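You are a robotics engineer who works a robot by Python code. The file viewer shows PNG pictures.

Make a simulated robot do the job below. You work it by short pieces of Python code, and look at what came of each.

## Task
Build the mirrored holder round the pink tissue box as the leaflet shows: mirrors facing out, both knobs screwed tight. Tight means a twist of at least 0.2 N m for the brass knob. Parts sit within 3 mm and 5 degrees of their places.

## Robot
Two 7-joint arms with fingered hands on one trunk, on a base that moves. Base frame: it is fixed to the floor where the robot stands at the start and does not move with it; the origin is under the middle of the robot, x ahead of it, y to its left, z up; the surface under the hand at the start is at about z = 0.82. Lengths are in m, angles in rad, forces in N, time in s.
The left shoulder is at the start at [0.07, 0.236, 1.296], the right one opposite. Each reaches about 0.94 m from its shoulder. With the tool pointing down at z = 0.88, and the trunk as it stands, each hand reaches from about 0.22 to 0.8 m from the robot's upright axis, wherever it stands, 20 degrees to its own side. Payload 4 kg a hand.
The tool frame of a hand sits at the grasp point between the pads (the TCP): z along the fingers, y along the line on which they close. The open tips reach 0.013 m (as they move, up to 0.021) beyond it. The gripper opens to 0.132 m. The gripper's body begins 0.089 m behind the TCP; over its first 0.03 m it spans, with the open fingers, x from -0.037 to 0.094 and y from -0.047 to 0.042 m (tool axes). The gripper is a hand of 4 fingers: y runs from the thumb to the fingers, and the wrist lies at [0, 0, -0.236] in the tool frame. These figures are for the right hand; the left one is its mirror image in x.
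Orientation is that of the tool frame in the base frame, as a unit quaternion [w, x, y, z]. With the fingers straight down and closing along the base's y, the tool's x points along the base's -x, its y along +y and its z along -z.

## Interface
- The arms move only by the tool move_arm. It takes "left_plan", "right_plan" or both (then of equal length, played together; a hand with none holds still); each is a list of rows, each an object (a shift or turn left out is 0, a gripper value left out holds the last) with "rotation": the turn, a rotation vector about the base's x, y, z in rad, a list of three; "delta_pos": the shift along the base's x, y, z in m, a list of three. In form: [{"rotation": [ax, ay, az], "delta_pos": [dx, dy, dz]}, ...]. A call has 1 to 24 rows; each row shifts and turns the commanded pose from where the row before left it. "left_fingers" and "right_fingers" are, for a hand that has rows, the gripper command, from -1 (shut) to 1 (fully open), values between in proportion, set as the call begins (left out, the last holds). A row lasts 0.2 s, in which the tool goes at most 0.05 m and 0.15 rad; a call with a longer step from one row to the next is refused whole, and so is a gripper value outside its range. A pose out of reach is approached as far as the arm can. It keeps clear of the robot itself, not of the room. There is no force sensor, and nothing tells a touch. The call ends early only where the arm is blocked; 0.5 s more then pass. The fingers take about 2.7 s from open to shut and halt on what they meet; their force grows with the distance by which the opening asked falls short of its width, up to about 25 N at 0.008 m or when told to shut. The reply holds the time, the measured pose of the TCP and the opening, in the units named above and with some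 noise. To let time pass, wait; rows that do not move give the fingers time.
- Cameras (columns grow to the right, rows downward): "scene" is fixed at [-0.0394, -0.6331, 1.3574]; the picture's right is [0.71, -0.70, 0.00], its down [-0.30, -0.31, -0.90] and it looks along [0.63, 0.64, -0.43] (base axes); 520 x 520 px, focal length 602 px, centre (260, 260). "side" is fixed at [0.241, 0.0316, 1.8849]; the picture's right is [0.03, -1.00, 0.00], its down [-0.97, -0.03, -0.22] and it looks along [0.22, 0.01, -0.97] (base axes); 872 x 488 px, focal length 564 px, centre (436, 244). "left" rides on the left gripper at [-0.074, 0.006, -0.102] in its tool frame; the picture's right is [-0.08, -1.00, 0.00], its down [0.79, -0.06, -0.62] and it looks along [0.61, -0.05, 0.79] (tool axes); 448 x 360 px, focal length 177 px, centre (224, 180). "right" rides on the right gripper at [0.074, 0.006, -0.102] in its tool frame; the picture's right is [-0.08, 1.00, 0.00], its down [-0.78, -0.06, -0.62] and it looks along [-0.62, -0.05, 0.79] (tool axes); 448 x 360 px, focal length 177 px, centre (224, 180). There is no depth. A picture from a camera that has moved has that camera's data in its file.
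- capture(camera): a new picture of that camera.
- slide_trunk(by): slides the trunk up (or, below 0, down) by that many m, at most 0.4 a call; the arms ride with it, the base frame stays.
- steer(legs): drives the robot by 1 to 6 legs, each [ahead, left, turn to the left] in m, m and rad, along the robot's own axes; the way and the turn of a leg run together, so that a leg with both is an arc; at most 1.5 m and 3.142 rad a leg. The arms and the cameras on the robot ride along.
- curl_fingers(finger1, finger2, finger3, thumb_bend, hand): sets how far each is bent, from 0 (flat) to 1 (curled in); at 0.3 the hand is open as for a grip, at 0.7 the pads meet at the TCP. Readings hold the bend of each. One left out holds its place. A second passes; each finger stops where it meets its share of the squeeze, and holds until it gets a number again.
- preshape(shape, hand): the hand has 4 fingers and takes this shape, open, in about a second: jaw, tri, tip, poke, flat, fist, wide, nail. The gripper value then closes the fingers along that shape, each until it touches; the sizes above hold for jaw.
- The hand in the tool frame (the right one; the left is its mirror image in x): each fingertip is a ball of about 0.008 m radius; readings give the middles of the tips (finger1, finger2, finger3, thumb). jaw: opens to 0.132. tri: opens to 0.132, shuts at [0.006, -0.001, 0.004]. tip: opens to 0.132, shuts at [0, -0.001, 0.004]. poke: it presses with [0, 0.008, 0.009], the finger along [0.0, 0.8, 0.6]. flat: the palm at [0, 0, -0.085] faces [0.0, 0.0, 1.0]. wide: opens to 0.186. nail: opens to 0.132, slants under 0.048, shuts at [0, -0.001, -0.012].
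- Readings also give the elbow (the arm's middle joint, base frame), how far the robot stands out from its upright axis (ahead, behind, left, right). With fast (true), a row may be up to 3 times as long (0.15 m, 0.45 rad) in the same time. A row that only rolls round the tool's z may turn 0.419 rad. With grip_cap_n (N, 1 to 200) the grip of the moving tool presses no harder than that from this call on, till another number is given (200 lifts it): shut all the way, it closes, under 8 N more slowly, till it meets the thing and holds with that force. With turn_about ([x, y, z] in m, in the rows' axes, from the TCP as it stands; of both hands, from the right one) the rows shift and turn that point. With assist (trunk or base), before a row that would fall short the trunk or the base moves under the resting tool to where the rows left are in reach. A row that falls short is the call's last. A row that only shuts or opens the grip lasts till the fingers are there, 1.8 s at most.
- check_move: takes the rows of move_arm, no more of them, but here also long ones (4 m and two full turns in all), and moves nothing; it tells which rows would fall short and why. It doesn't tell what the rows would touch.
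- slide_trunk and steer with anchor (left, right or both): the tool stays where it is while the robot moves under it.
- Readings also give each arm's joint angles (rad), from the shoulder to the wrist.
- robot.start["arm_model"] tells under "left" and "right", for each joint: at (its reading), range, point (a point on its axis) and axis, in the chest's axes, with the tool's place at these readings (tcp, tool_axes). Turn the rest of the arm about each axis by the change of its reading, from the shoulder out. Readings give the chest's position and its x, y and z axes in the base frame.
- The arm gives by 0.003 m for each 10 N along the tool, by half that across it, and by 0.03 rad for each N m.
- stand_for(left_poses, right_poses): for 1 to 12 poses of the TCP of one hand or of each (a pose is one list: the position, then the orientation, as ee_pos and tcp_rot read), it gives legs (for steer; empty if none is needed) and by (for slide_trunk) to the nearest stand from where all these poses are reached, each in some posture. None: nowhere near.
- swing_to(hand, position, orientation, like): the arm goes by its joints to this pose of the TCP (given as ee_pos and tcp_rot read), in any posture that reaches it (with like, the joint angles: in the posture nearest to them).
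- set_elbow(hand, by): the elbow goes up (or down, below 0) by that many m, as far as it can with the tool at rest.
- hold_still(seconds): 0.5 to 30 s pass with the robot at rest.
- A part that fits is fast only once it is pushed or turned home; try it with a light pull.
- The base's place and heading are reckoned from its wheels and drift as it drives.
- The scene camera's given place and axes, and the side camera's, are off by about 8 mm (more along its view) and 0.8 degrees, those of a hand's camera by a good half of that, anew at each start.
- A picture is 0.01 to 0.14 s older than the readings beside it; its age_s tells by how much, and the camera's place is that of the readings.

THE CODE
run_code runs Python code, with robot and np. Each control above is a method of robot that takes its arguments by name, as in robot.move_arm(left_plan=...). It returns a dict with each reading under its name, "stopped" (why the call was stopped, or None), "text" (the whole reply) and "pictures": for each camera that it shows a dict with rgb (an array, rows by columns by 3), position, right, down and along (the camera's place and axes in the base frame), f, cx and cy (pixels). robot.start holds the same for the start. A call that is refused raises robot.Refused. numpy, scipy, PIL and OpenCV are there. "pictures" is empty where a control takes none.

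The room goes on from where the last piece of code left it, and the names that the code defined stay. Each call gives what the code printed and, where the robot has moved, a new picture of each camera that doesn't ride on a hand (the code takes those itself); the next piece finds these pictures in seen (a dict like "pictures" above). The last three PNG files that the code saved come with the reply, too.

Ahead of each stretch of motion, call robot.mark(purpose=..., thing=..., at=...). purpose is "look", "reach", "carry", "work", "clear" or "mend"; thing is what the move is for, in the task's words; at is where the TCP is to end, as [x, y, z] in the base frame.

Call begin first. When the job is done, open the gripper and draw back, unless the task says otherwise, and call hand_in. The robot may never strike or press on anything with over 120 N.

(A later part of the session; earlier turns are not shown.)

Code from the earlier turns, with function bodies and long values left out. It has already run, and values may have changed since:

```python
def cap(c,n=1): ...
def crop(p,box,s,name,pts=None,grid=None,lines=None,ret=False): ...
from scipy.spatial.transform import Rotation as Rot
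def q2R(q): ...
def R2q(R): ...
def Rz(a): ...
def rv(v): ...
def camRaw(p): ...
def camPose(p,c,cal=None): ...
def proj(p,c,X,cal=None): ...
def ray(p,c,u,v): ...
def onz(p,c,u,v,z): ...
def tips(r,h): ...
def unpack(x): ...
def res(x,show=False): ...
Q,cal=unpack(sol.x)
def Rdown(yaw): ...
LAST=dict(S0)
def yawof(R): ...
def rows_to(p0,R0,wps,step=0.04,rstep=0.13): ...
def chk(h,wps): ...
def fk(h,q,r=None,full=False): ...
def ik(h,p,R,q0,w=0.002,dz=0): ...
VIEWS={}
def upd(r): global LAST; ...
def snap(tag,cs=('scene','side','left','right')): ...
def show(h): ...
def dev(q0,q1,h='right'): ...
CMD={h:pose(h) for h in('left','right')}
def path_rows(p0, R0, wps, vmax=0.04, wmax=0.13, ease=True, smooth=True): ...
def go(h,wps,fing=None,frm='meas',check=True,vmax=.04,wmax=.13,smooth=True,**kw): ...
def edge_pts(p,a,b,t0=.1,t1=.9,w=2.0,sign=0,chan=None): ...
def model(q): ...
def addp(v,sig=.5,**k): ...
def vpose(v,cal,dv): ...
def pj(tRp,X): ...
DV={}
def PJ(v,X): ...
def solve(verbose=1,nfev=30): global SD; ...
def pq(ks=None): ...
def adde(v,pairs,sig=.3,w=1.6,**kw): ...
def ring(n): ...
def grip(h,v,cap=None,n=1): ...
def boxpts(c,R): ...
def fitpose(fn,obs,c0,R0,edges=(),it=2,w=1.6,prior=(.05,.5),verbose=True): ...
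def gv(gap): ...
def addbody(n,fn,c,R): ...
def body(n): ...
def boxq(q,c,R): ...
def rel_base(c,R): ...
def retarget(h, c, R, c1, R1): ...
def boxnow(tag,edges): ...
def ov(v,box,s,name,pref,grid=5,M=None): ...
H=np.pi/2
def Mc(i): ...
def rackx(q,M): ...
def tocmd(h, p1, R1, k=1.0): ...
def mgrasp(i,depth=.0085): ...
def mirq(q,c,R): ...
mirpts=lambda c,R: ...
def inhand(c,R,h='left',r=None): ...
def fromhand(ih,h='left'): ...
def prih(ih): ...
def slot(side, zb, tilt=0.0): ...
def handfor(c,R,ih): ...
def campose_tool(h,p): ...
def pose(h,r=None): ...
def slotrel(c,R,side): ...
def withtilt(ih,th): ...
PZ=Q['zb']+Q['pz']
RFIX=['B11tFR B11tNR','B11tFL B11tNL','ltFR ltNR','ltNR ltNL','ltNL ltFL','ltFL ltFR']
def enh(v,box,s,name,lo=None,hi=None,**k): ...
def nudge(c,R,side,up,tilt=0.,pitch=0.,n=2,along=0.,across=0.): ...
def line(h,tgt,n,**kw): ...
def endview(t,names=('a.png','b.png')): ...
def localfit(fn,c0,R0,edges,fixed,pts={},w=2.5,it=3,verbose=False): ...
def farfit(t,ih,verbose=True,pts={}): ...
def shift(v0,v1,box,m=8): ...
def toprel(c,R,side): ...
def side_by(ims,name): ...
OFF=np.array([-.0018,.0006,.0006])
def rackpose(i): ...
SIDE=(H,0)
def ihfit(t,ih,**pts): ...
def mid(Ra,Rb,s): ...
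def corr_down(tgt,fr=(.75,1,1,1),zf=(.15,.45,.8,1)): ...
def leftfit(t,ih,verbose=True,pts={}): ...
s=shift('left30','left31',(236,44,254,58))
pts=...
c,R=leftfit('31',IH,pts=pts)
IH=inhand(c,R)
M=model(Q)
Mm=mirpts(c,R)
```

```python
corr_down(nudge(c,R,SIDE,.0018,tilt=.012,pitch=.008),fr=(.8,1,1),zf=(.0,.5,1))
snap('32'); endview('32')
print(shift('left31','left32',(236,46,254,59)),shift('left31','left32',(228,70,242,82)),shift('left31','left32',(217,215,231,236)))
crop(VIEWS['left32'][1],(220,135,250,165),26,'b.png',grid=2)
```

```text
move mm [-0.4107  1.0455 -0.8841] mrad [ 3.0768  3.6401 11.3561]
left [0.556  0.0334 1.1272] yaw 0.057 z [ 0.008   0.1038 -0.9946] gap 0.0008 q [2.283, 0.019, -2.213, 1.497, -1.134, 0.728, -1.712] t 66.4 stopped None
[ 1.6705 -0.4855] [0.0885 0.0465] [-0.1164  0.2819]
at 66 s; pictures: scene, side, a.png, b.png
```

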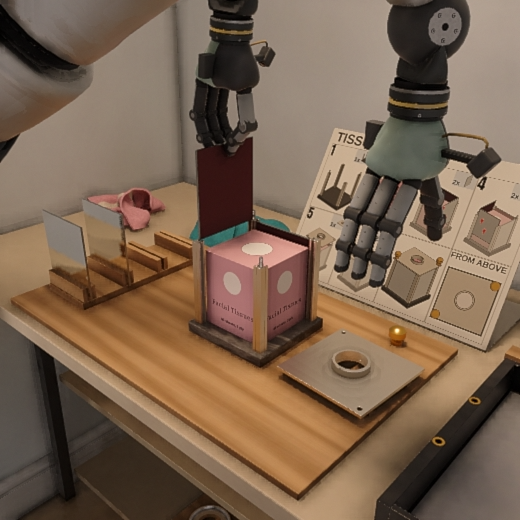

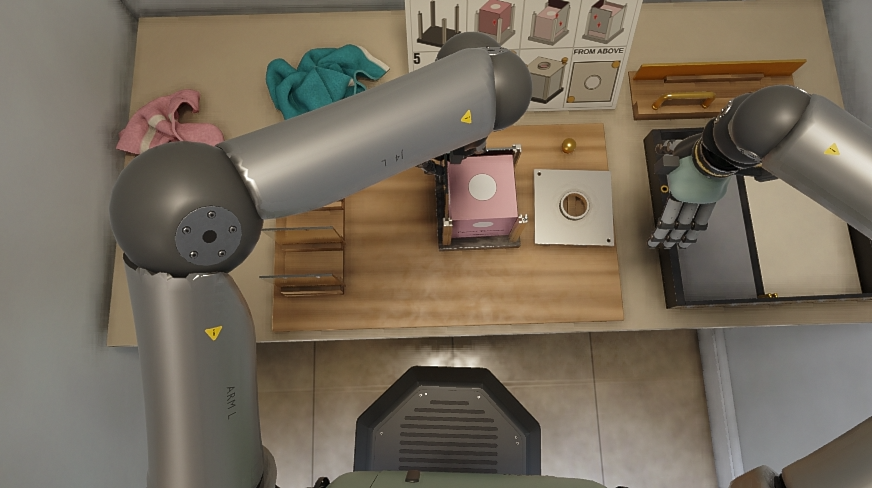

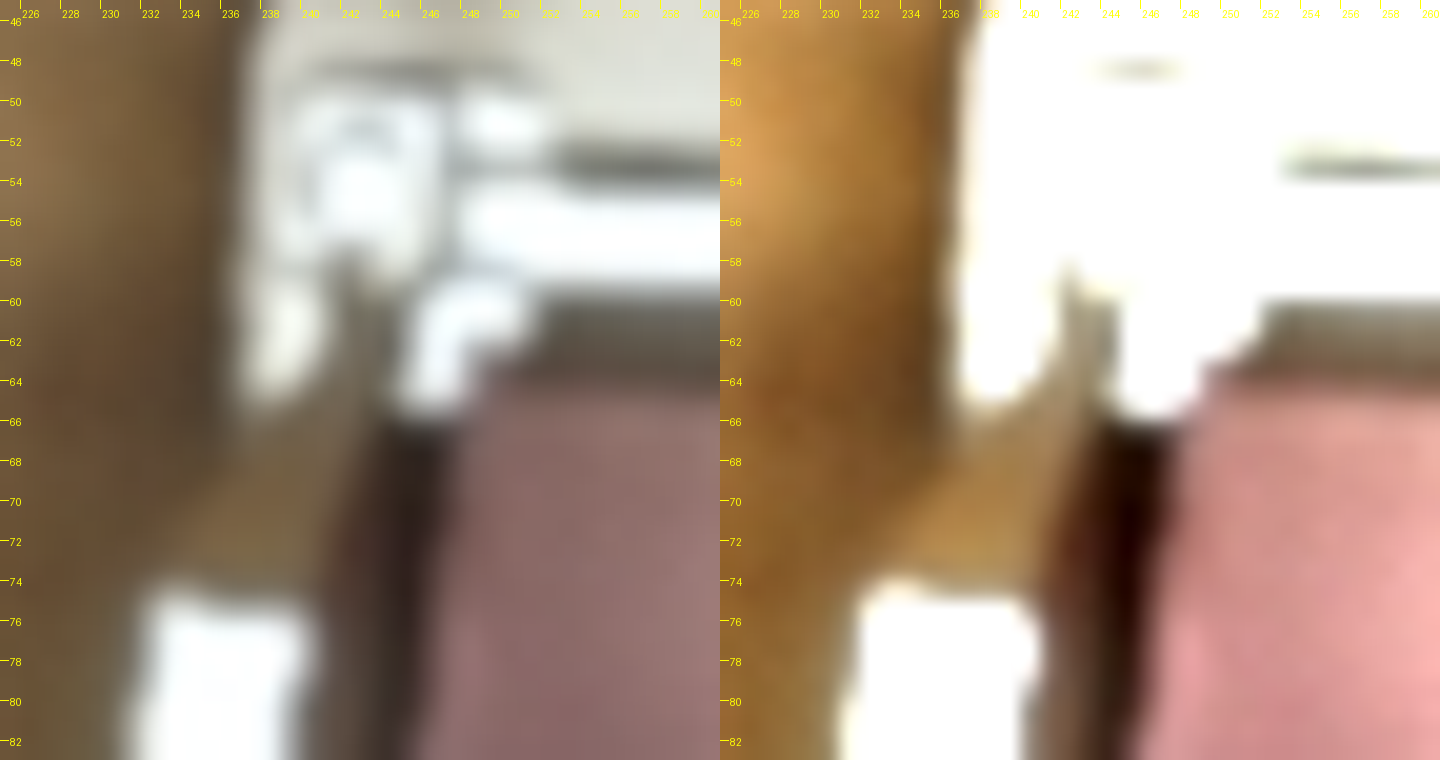

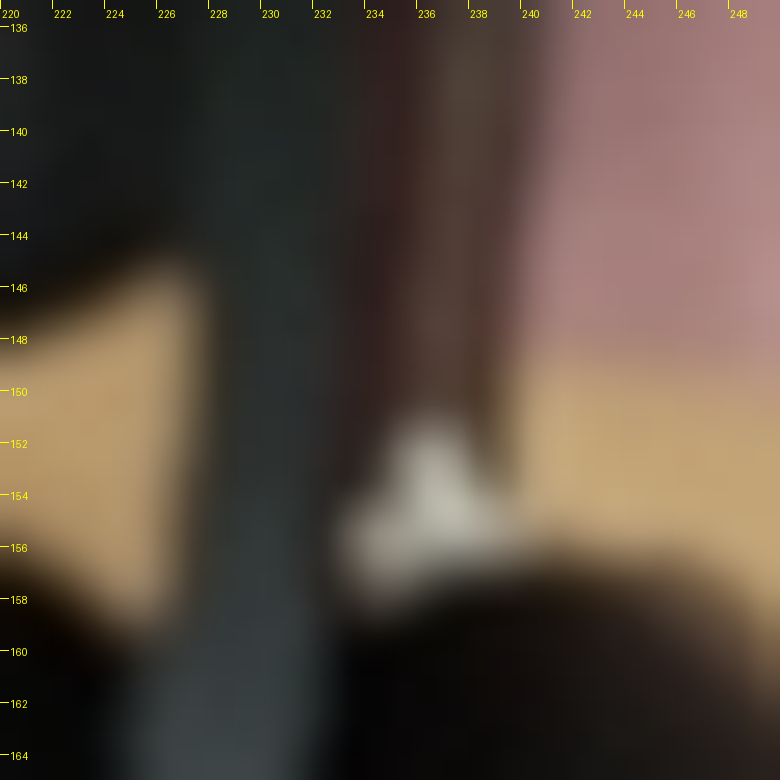

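```python
robot.mark(purpose='work',thing='mirror into the left slots',at=[.555,.033,.993])
pc,Rc=CMD['left']
line('left',(pc+[0,0,-.006],Rc),4)
snap('33'); endview('33')
print('post',shift('left32','left33',(238,46,256,59)),'tC',shift('left32','left33',(228,70,242,82)),'tD',shift('left32','left33',(217,215,231,236)),'scene',shift('scene32','scene33',(215,218,245,236)),shift('scene32','scene33',(245,132,258,150)),shift('scene32','scene33',(192,143,205,160)))
crop(VIEWS['scene33'][1],(185,195,275,260),13,'b.png',grid=10)
```

```text
move mm [ 0.  0. -6.] mrad [0. 0. 0.]
left [0.5552 0.0352 1.1216] yaw 0.0567 z [ 0.0059  0.1033 -0.9946] gap 0.0008 q [2.272, 0.021, -2.213, 1.503, -1.129, 0.716, -1.705] t 67.6 stopped None
post [-0.3345  0.4594] tC [ 0.0412 -0.0689] tD [0.0657 0.222 ] scene [-0.8104  4.2545] [0.4696 4.3228] [0.6103 4.5231]
at 68 s; pictures: scene, side, a.png, b.png
```

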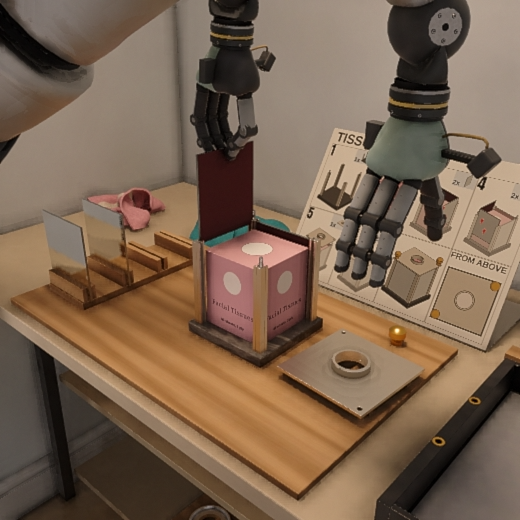

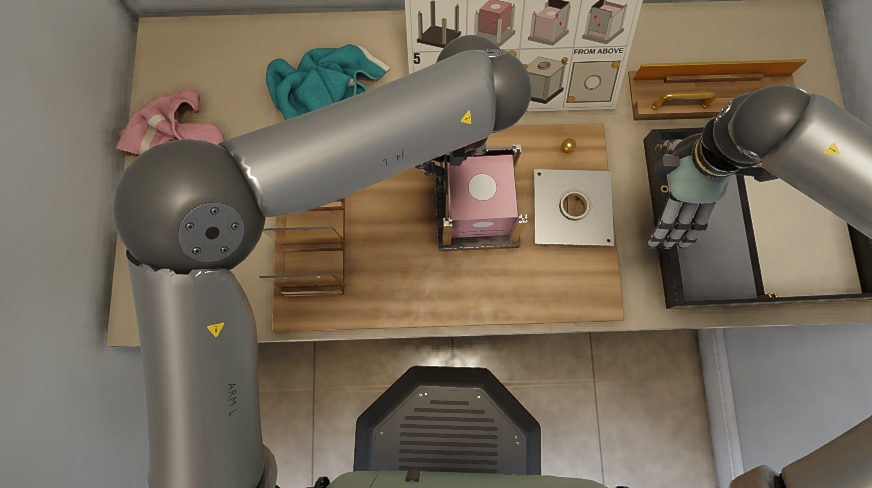

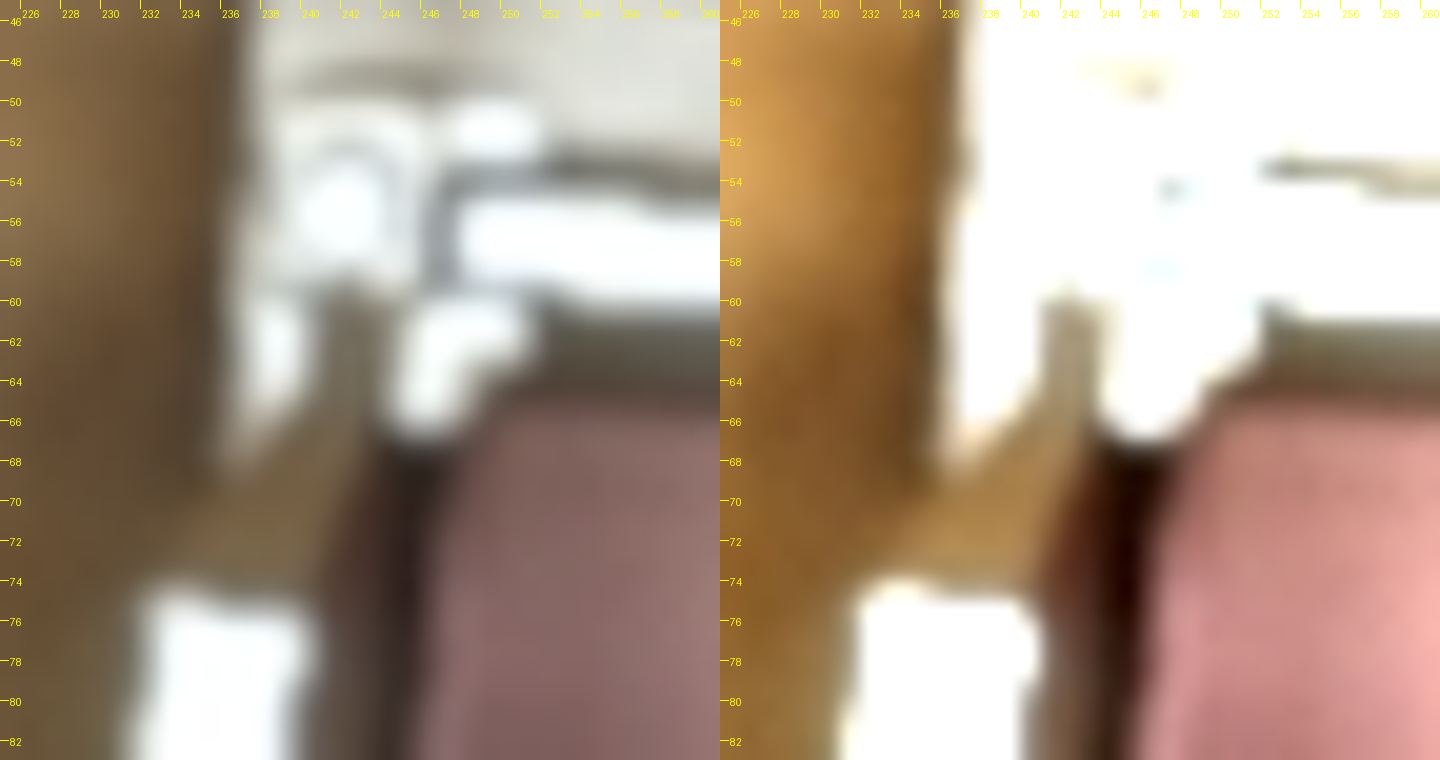

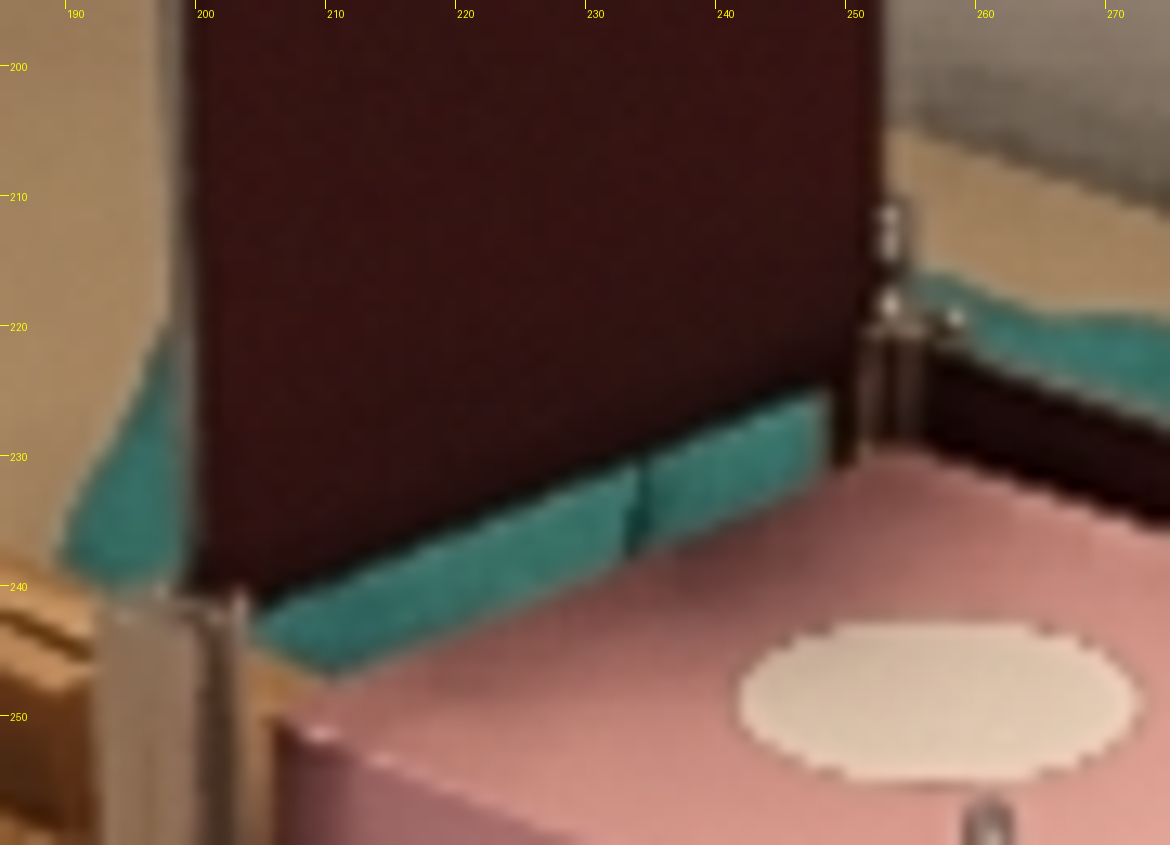

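```python
def slide_home(side,up,tilt,pitch,zend=.993):
    # the last command holds the mirror's lower edge in the slots at 'up' with this lean
    cs,Rs=slot(side,PZ+up); b=cs+Rs[:,2]*Q['mh']/2; R=Rs@rv([tilt,pitch,0]); c=b-R[:,2]*Q['mh']/2
    pc,Rc=CMD['left']; D=Rs@R.T; p1=cs+D@(pc-c); R1=D@Rc
    zt=.5*(pose('left')[0][2]+LAST['left_ee_pos'][2]); dz=zend-zt
    ds=np.array([.004,.008,.012,.016,.018,.018,.018,.015,.011,.006,.003]); ds*=dz/ds.sum()
    fr=np.array([.2,.3,.3,.2]+[0]*7); a=Rot.from_matrix(D).as_rotvec(); d=p1-pc
    rows=[dict(delta_pos=[d[0]*f,d[1]*f,z],rotation=(a*f).tolist()) for f,z in zip(fr,ds)]
    r=upd(robot.move_arm(left_plan=rows)); CMD['left']=(pc+[d[0],d[1],dz],R1); show('left'); print(d,a,dz)
slide_home(SIDE,-.0042,.010,.007)
snap('34'); print(LAST['left_fingertips'])
crop(VIEWS['left34'][1],(190,30,320,245),5,'a.png',grid=10)
crop(VIEWS['scene34'][1],(180,185,330,290),8,'b.png',grid=10)
print('base moved',shift('scene12','scene34',(240,340,280,372)),shift('scene12','scene34',(185,305,205,335)))
```

```text
left [0.5548 0.0331 0.9929] yaw 0.0557 z [ 0.0152  0.1173 -0.993 ] gap 0.0008 q [2.042, -0.005, -2.265, 1.518, -1.025, 0.476, -1.614] t 70.0 stopped None
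[-0.0008 -0.0014  0.    ] [ 0.0105 -0.0062  0.    ] -0.12835618116645564
[[-0.0226, 0.0069, 0.0053], [0.001, 0.0056, 0.0055], [0.0235, 0.0061, 0.0049], [-0.0005, -0.01, 0.0027]]
base moved [-0.004  -0.0007] [0.0755 0.1888]
at 70 s; pictures: scene, side, a.png, b.png
```

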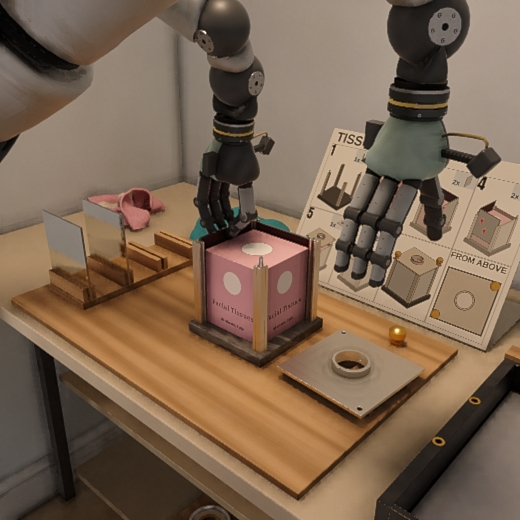

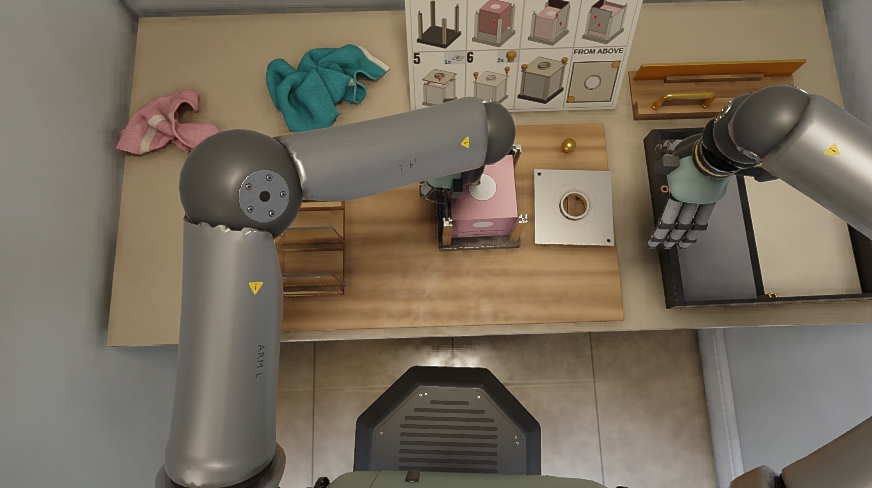

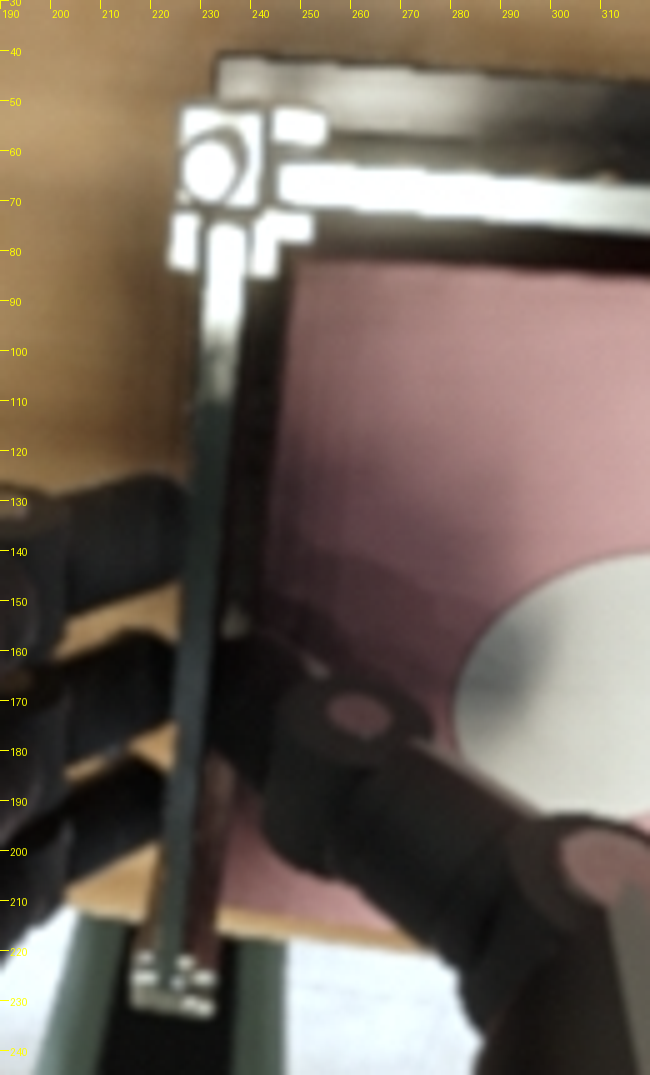

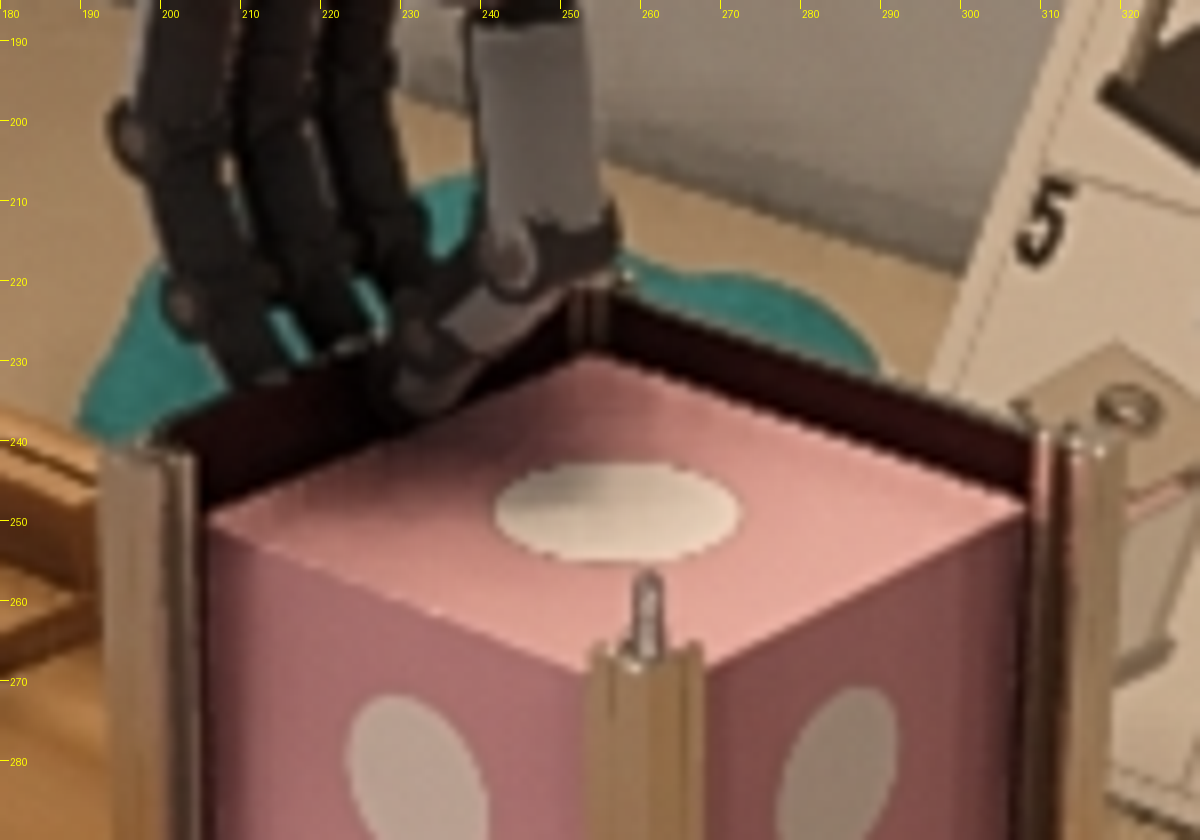

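```python
robot.mark(purpose='clear',thing='mirror for the left side',at=[.555,.033,1.035])
r=grip('left',gv(.02),15)
snap('35',['left','scene'])
print('drop at far corner px',shift('left34','left35',(228,70,242,82)))
TH=.10
IH0=(np.array([0,-.0005,-.0042])+rv([TH,0,0])@[0,0,Q['mh']/2],rv([TH,0,0]))
g,Rg=handfor(*rackpose(2),IH0); print(g,Rg[:,2])
OFFR=np.array([-.003,.0014,.0004])
pc,Rc=CMD['left']
robot.mark(purpose='reach',thing='mirror for the right side',at=g.tolist())
r=go('left',[(pc+[0,0,.04],Rc),([.53,.12,1.05],mid(Rc,Rg,.45)),(g-OFFR+[0,-.025,.045],mid(Rc,Rg,.97)),(g-OFFR+[0,0,.018],Rg),(g-OFFR,Rg)],frm='cmd',fing=gv(.024),vmax=.035,wmax=.14)
snap('36')
crop(VIEWS['left36'][1],(120,30,340,260),4,'a.png',grid=10)
crop(VIEWS['scene36'][1],(185,195,330,290),9,'b.png',grid=10)
print(pose('left')[0]-g)
```

```text
left [0.5546 0.0345 0.9944] yaw 0.0591 z [ 0.0156  0.1165 -0.9931] gap 0.026 q [2.042, -0.003, -2.265, 1.52, -1.025, 0.478, -1.616] t 71.7 stopped None
[0.64, 0.64, 0.64, 0.6] [[-0.0232, 0.0181, 0.0054], [-0.0003, 0.0185, 0.0051], [0.023, 0.0182, 0.0049], [0.0001, -0.0247, 0.0036]]
drop at far corner px [ 1.5956 -0.8287]
[0.4745 0.2766 0.981 ] [-0.0734 -0.0043 -0.9973]
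15 rows; err mm [-1.2937  2.5366  1.3368] mrad [ 4.1797 -0.6163 -3.5384]
left [0.4763 0.2777 0.982 ] yaw 1.6257 z [-0.0728  0.0002 -0.9973] gap 0.0242 q [2.075, 0.794, -2.267, 1.95, -1.18, 0.267, -0.445] t 76.0 stopped None
[0.0017 0.0011 0.0009]
at 76 s; pictures: scene, side, a.png, b.png
```

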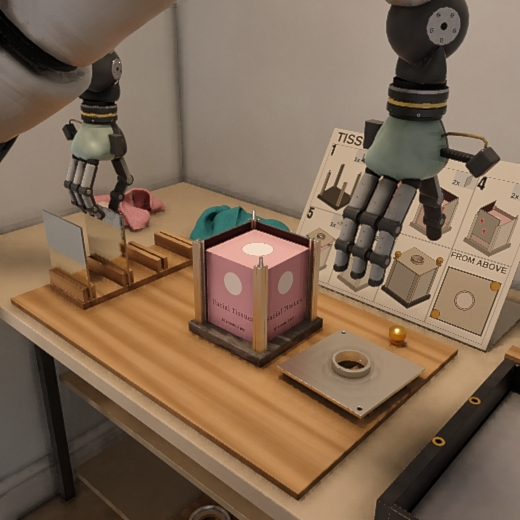

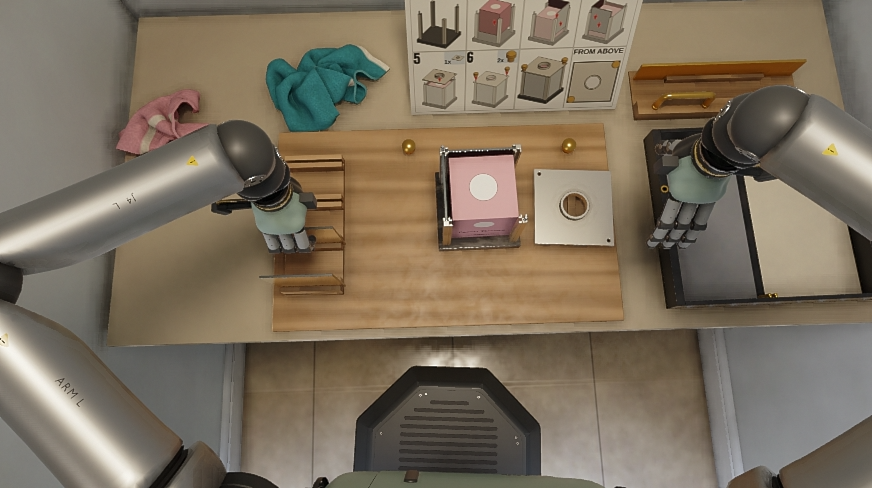

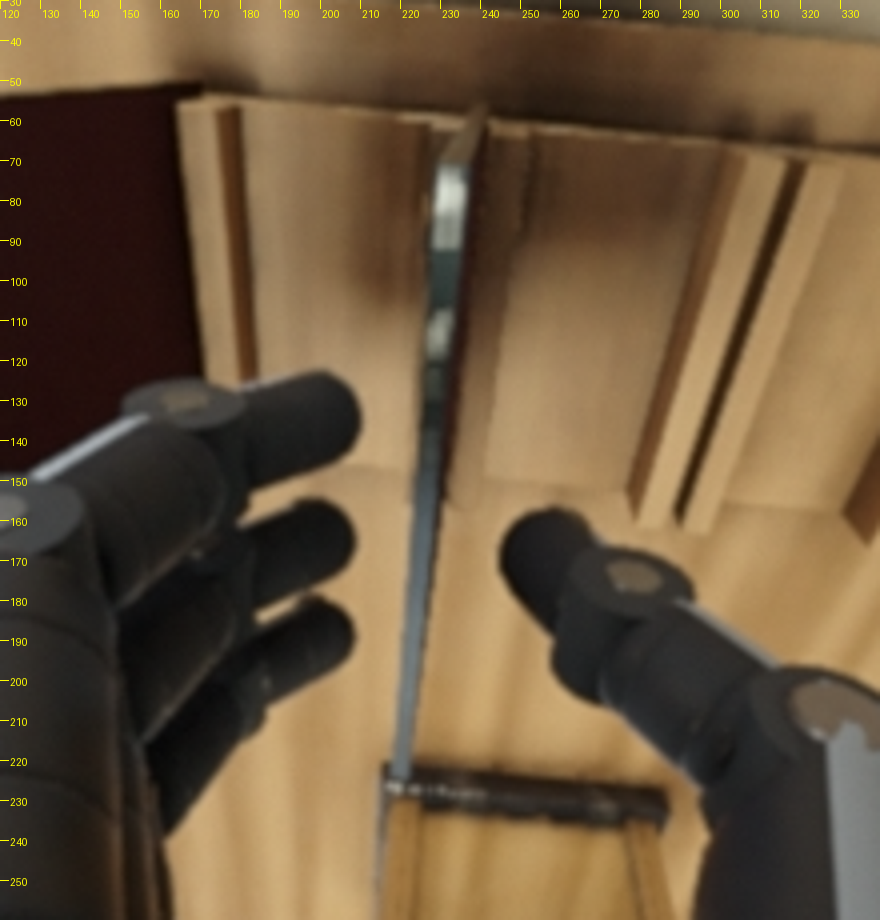

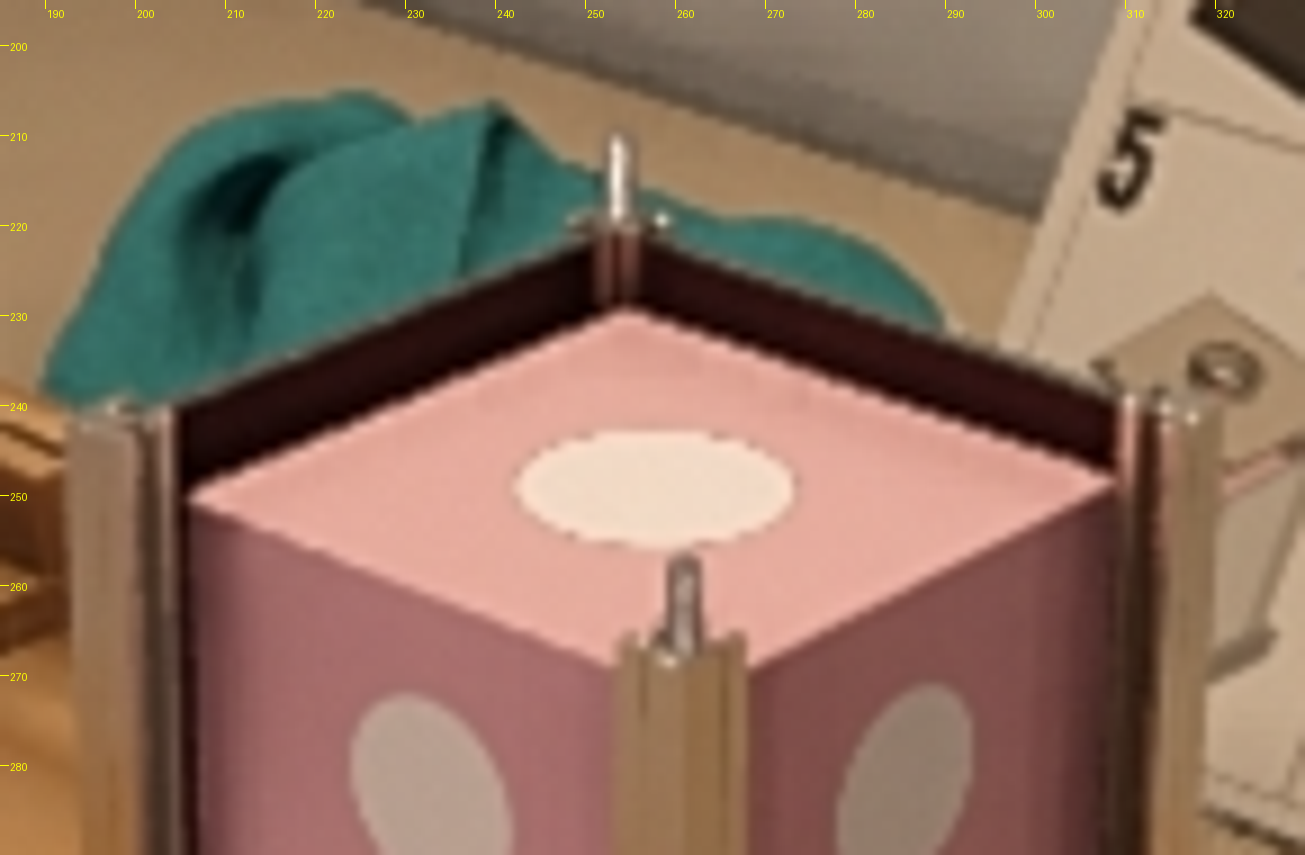

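```python
c0,R0=body('B11'); print('before',rel_base(c0,R0))
print(shift('side26','side36',(464,170,500,204)),shift('scene26','scene36',(238,240,277,256)),shift('scene26','scene36',(220,268,246,298)),shift('scene26','scene36',(274,268,297,297)),shift('scene12','scene36',(240,340,280,372)))
def boxtop(t):
    return fitpose(boxpts,{},*body('B11'),edges={'side'+t:['tFL tFR .15 .85','tFR tNR .15 .85','tNL tFL .15 .85','tNL tNR .15 .85'],'scene'+t:['tFL tFR .2 .8','tNL tFL .2 .8','tNL tNR .15 .8','bNL bNR .2 .8','bNR bFR .2 .8'],'right'+t:['tFR tNR']},prior=(.005,.02),verbose=False)
a=boxtop('26'); b=boxtop('36'); print(rel_base(*a),rel_base(*b))
side_by([crop(VIEWS['side'+t][1],(430,135,535,255),7,None,grid=10,ret=True) for t in('26','36')],'a.png')
```

```text
before (array([-0.0001, -0.0002,  0.9164]), array([0.0002, 0.    , 0.0089]))
[0.9374 0.0349] [0.6486 0.2794] [0.6953 0.3901] [0.7787 0.3328] [-0.0152  0.0188]
sd [0.2979 0.2685 0.1962 3.6193 3.488  5.5494]
sd [0.3031 0.319  0.2213 4.2167 3.78   6.0256]
(array([-0.0002, -0.0003,  0.9171]), array([-0.0037, -0.0042,  0.006 ])) (array([ 0.0001, -0.0009,  0.9165]), array([ 0.0168, -0.0056,  0.0119]))
at 76 s; pictures: a.png
```

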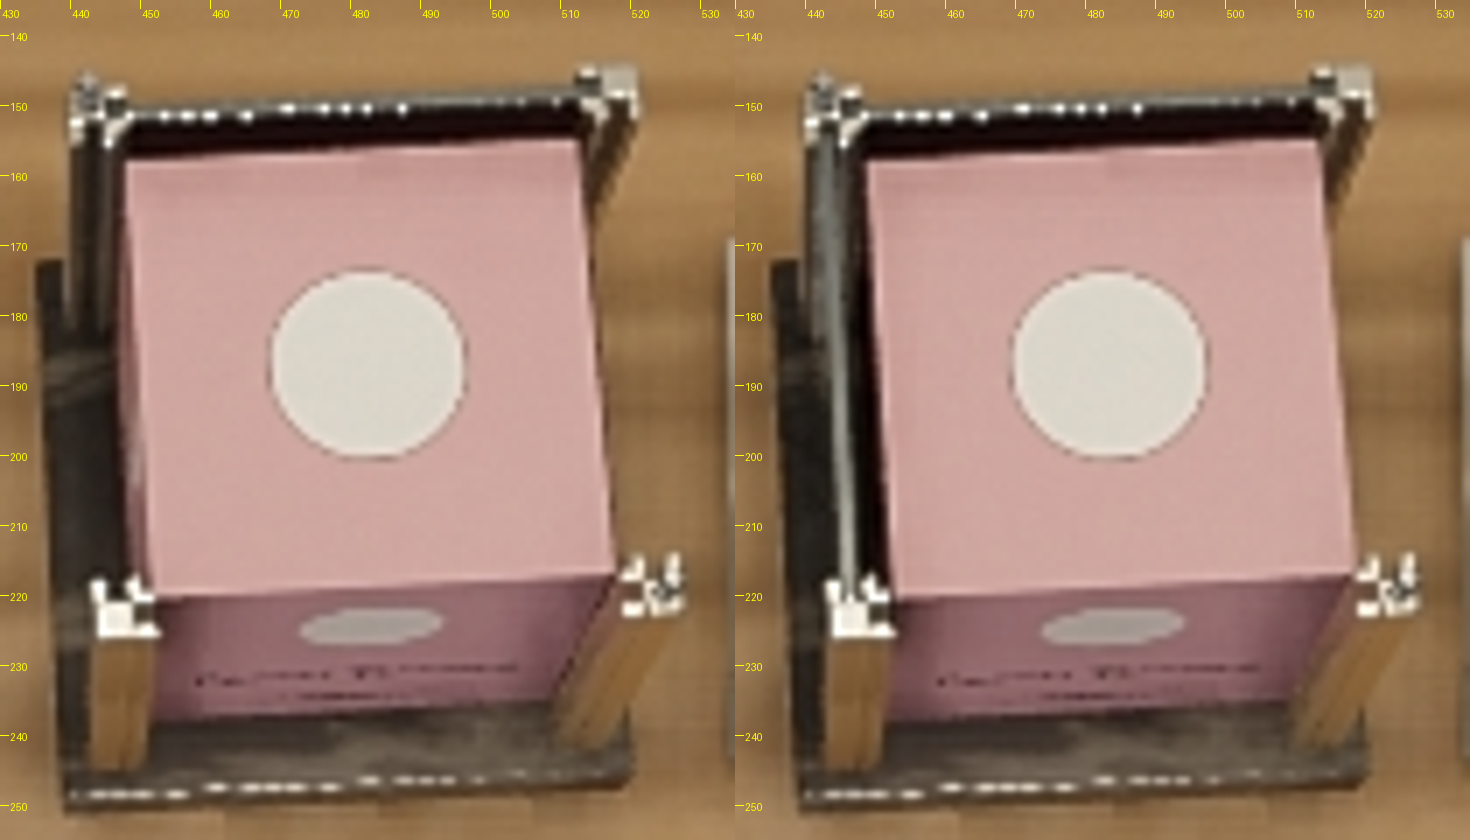

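```python
addbody('C',boxq,c0+Rz(Q['aya'])@[0,-.00155,0],R0)
RFIX=['CtFR CtNR','ltFR ltNR','ltNR ltNL','ltNL ltFL','ltFL ltFR']
r=grip('left',-1,15)
SIDE=(-H,2*H); cs,Rs=slot(SIDE,PZ)
robot.mark(purpose='carry',thing='mirror for the right side',at=[cs[0],cs[1],.994])
pc,Rc=CMD['left']
r=go('left',[(pc+[-.0012,0,.02],Rc),(pc+[-.002,0,.05],Rc)],frm='cmd',vmax=.016)
snap('37'); print(LAST['left_fingertips'],LAST['left_bend'])
crop(VIEWS['left37'][1],(190,40,280,240),6,'a.png',grid=10)
p1,R1=handfor(*slot(SIDE,PZ+.02),IH0); print(p1)
pc,Rc=CMD['left']; p1c=p1-OFF
W=[([.476,.265,1.12],mid(Rc,R1,.05)),([.51,.13,1.17],mid(Rc,R1,.4)),([.555,-.05,1.172],mid(Rc,R1,.9)),(p1c+[0,.002,.02],R1),(p1c+[0,0,.011],R1),(p1c,R1)]
rows=path_rows(pc,Rc,W,.03,.12); print(len(rows),robot.check_move(left_plan=rows)['text'])
```

```text
left [0.4763 0.2776 0.9819] yaw 1.6256 z [-0.0727  0.0001 -0.9974] gap 0.0006 q [2.075, 0.794, -2.267, 1.95, -1.18, 0.267, -0.445] t 77.5 stopped None
[0.7, 0.7, 0.7, 0.69] [[-0.0232, 0.0076, 0.0053], [-0.0002, 0.0077, 0.006], [0.0231, 0.0071, 0.0047], [0.0002, -0.0123, 0.0032]]
5 rows; err mm [-1.8431 -0.7676  2.4557] mrad [ 1.1982 -0.6284 -2.8598]
left [0.4737 0.2744 1.0331] yaw 1.6262 z [-0.0728 -0.0029 -0.9973] gap 0.0 q [2.168, 0.812, -2.224, 1.974, -1.269, 0.353, -0.447] t 78.9 stopped None
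[[-0.0232, 0.0069, 0.0063], [-0.0003, 0.007, 0.0044], [0.0231, 0.0071, 0.0047], [0.0001, -0.009, 0.0039]] [0.7, 0.7, 0.71, 0.7]
[ 0.5637 -0.0965  1.1468]
18 every row is in reach
left fingertips at the last pose, as now bent (base frame): [[0.541, -0.106, 1.142], [0.564, -0.104, 1.144], [0.587, -0.102, 1.143], [0.563, -0.087, 1.142]]
at 79 s; pictures: scene, side, a.png
```

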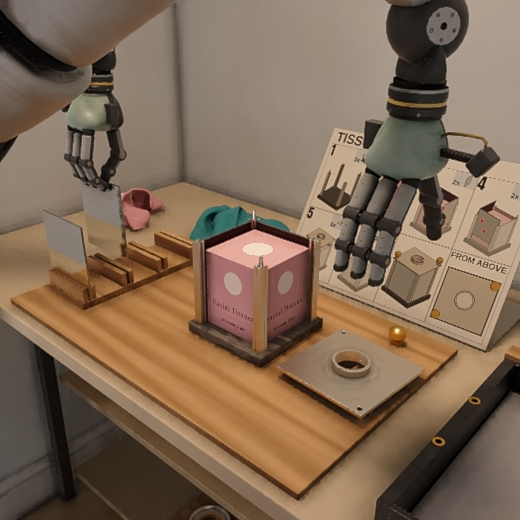

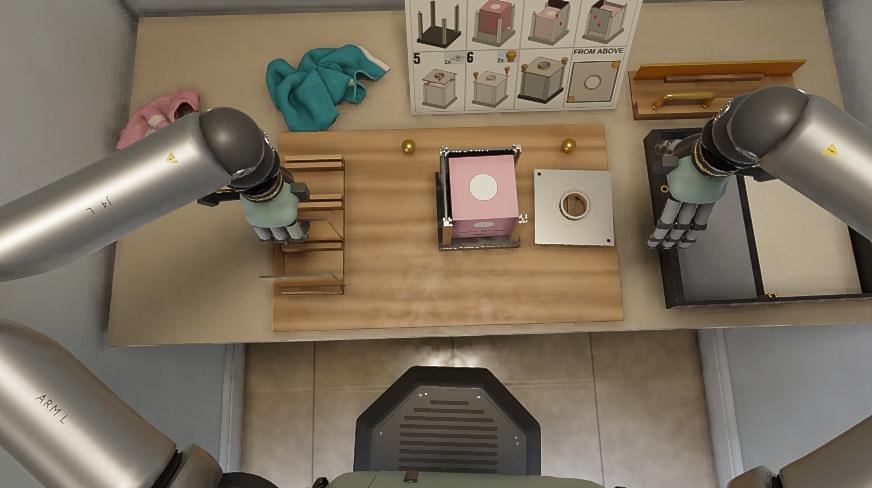

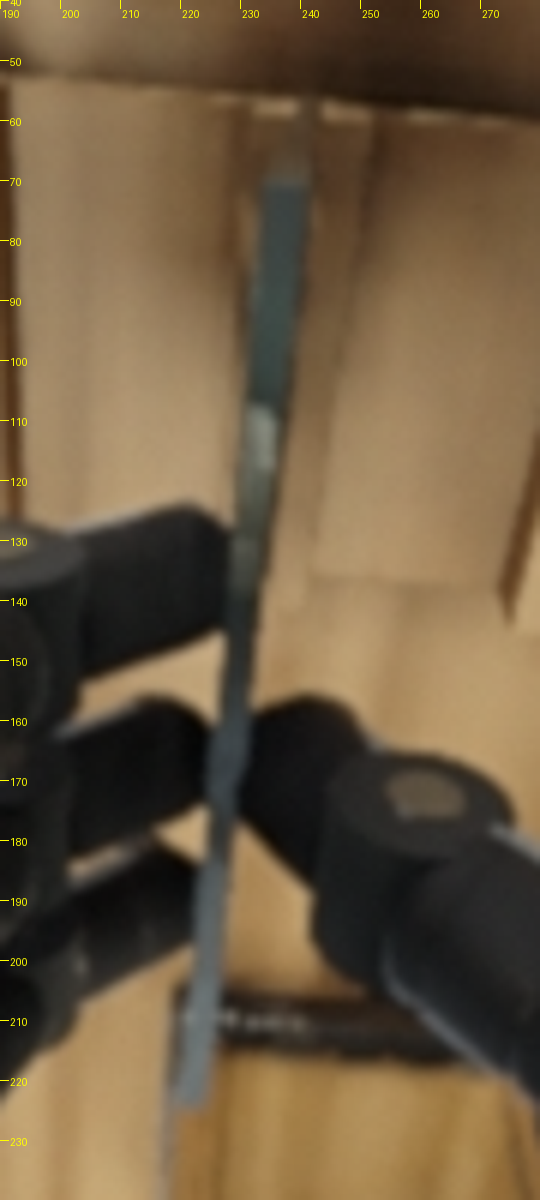

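```python
IH=ihfit('37',IH0,tCF=(233.7,70.3),tCT=(242,70.8),tDF=(219.7,224.5),tDT=(224.2,224.8),bC=(241.5,55))
p1,R1=handfor(*slot(SIDE,PZ+.021),withtilt(IH,.10)); p1c=p1-np.array([-.001,.0006,.001])
W=[([.476,.265,1.12],mid(Rc,R1,.05)),([.51,.13,1.17],mid(Rc,R1,.4)),([.555,-.05,1.172],mid(Rc,R1,.9)),(p1c+[0,.002,.02],R1),(p1c+[0,0,.011],R1),(p1c,R1)]
r=go('left',W,frm='cmd',vmax=.03,wmax=.12)
snap('38'); print(LAST['left_fingertips'])
endview('38')
crop(VIEWS['scene38'][1],(235,110,345,290),7,'b.png',grid=10)
crop(VIEWS['left38'][1],(130,10,350,240),5,'c.png',grid=10)
def prpost(v,k0):
    M=model(Q); print({k:PJ(v,M[k])[0].round(1).tolist() for k in M if k[-2:]==k0 and (k[0]=='p' or k[:2] in('st','at','Ct'))})
prpost('left38','NR')
```

```text
in hand: top mid [-1.3795 -0.9406 -3.1677] rot [ 0.0901  0.0002 -0.0013]
18 rows; err mm [-0.4919 -2.1605  0.3889] mrad [-1.8285  4.2764 -1.1787]
left [ 0.5656 -0.0995  1.1482] yaw -3.0698 z [ 0.0027 -0.1014 -0.9948] gap 0.0 q [2.155, -0.131, -2.002, 1.176, -1.204, 0.745, 1.424] t 83.0 stopped None
[[-0.0224, 0.0067, 0.005], [-0.0003, 0.0073, 0.0057], [0.0227, 0.0063, 0.0049], [0.0001, -0.009, 0.0039]]
{'atNR': [240.0, 38.4], 'stNR': [245.1, 49.6], 'pc1c1NR': [241.9, 44.0], 'pc1lNR': [254.3, 45.2], 'ps1lNR': [253.9, 48.2], 'ps0lNR': [253.1, 53.9], 'pi0lNR': [252.7, 56.8], 'pli0NR': [249.4, 59.9], 'pls0NR': [247.1, 59.7], 'pls1NR': [242.6, 59.3], 'plc1NR': [240.3, 59.0], 'pi0i0NR': [249.9, 56.5], 'ps0c0NR': [248.5, 53.5], 'ps1c0NR': [249.2, 47.8], 'pc0s0NR': [247.8, 54.2], 'pc0s1NR': [243.2, 53.8], 'CtNR': [249.7, 58.8]}
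at 83 s; pictures: scene, side, a.png, b.png, c.png
```

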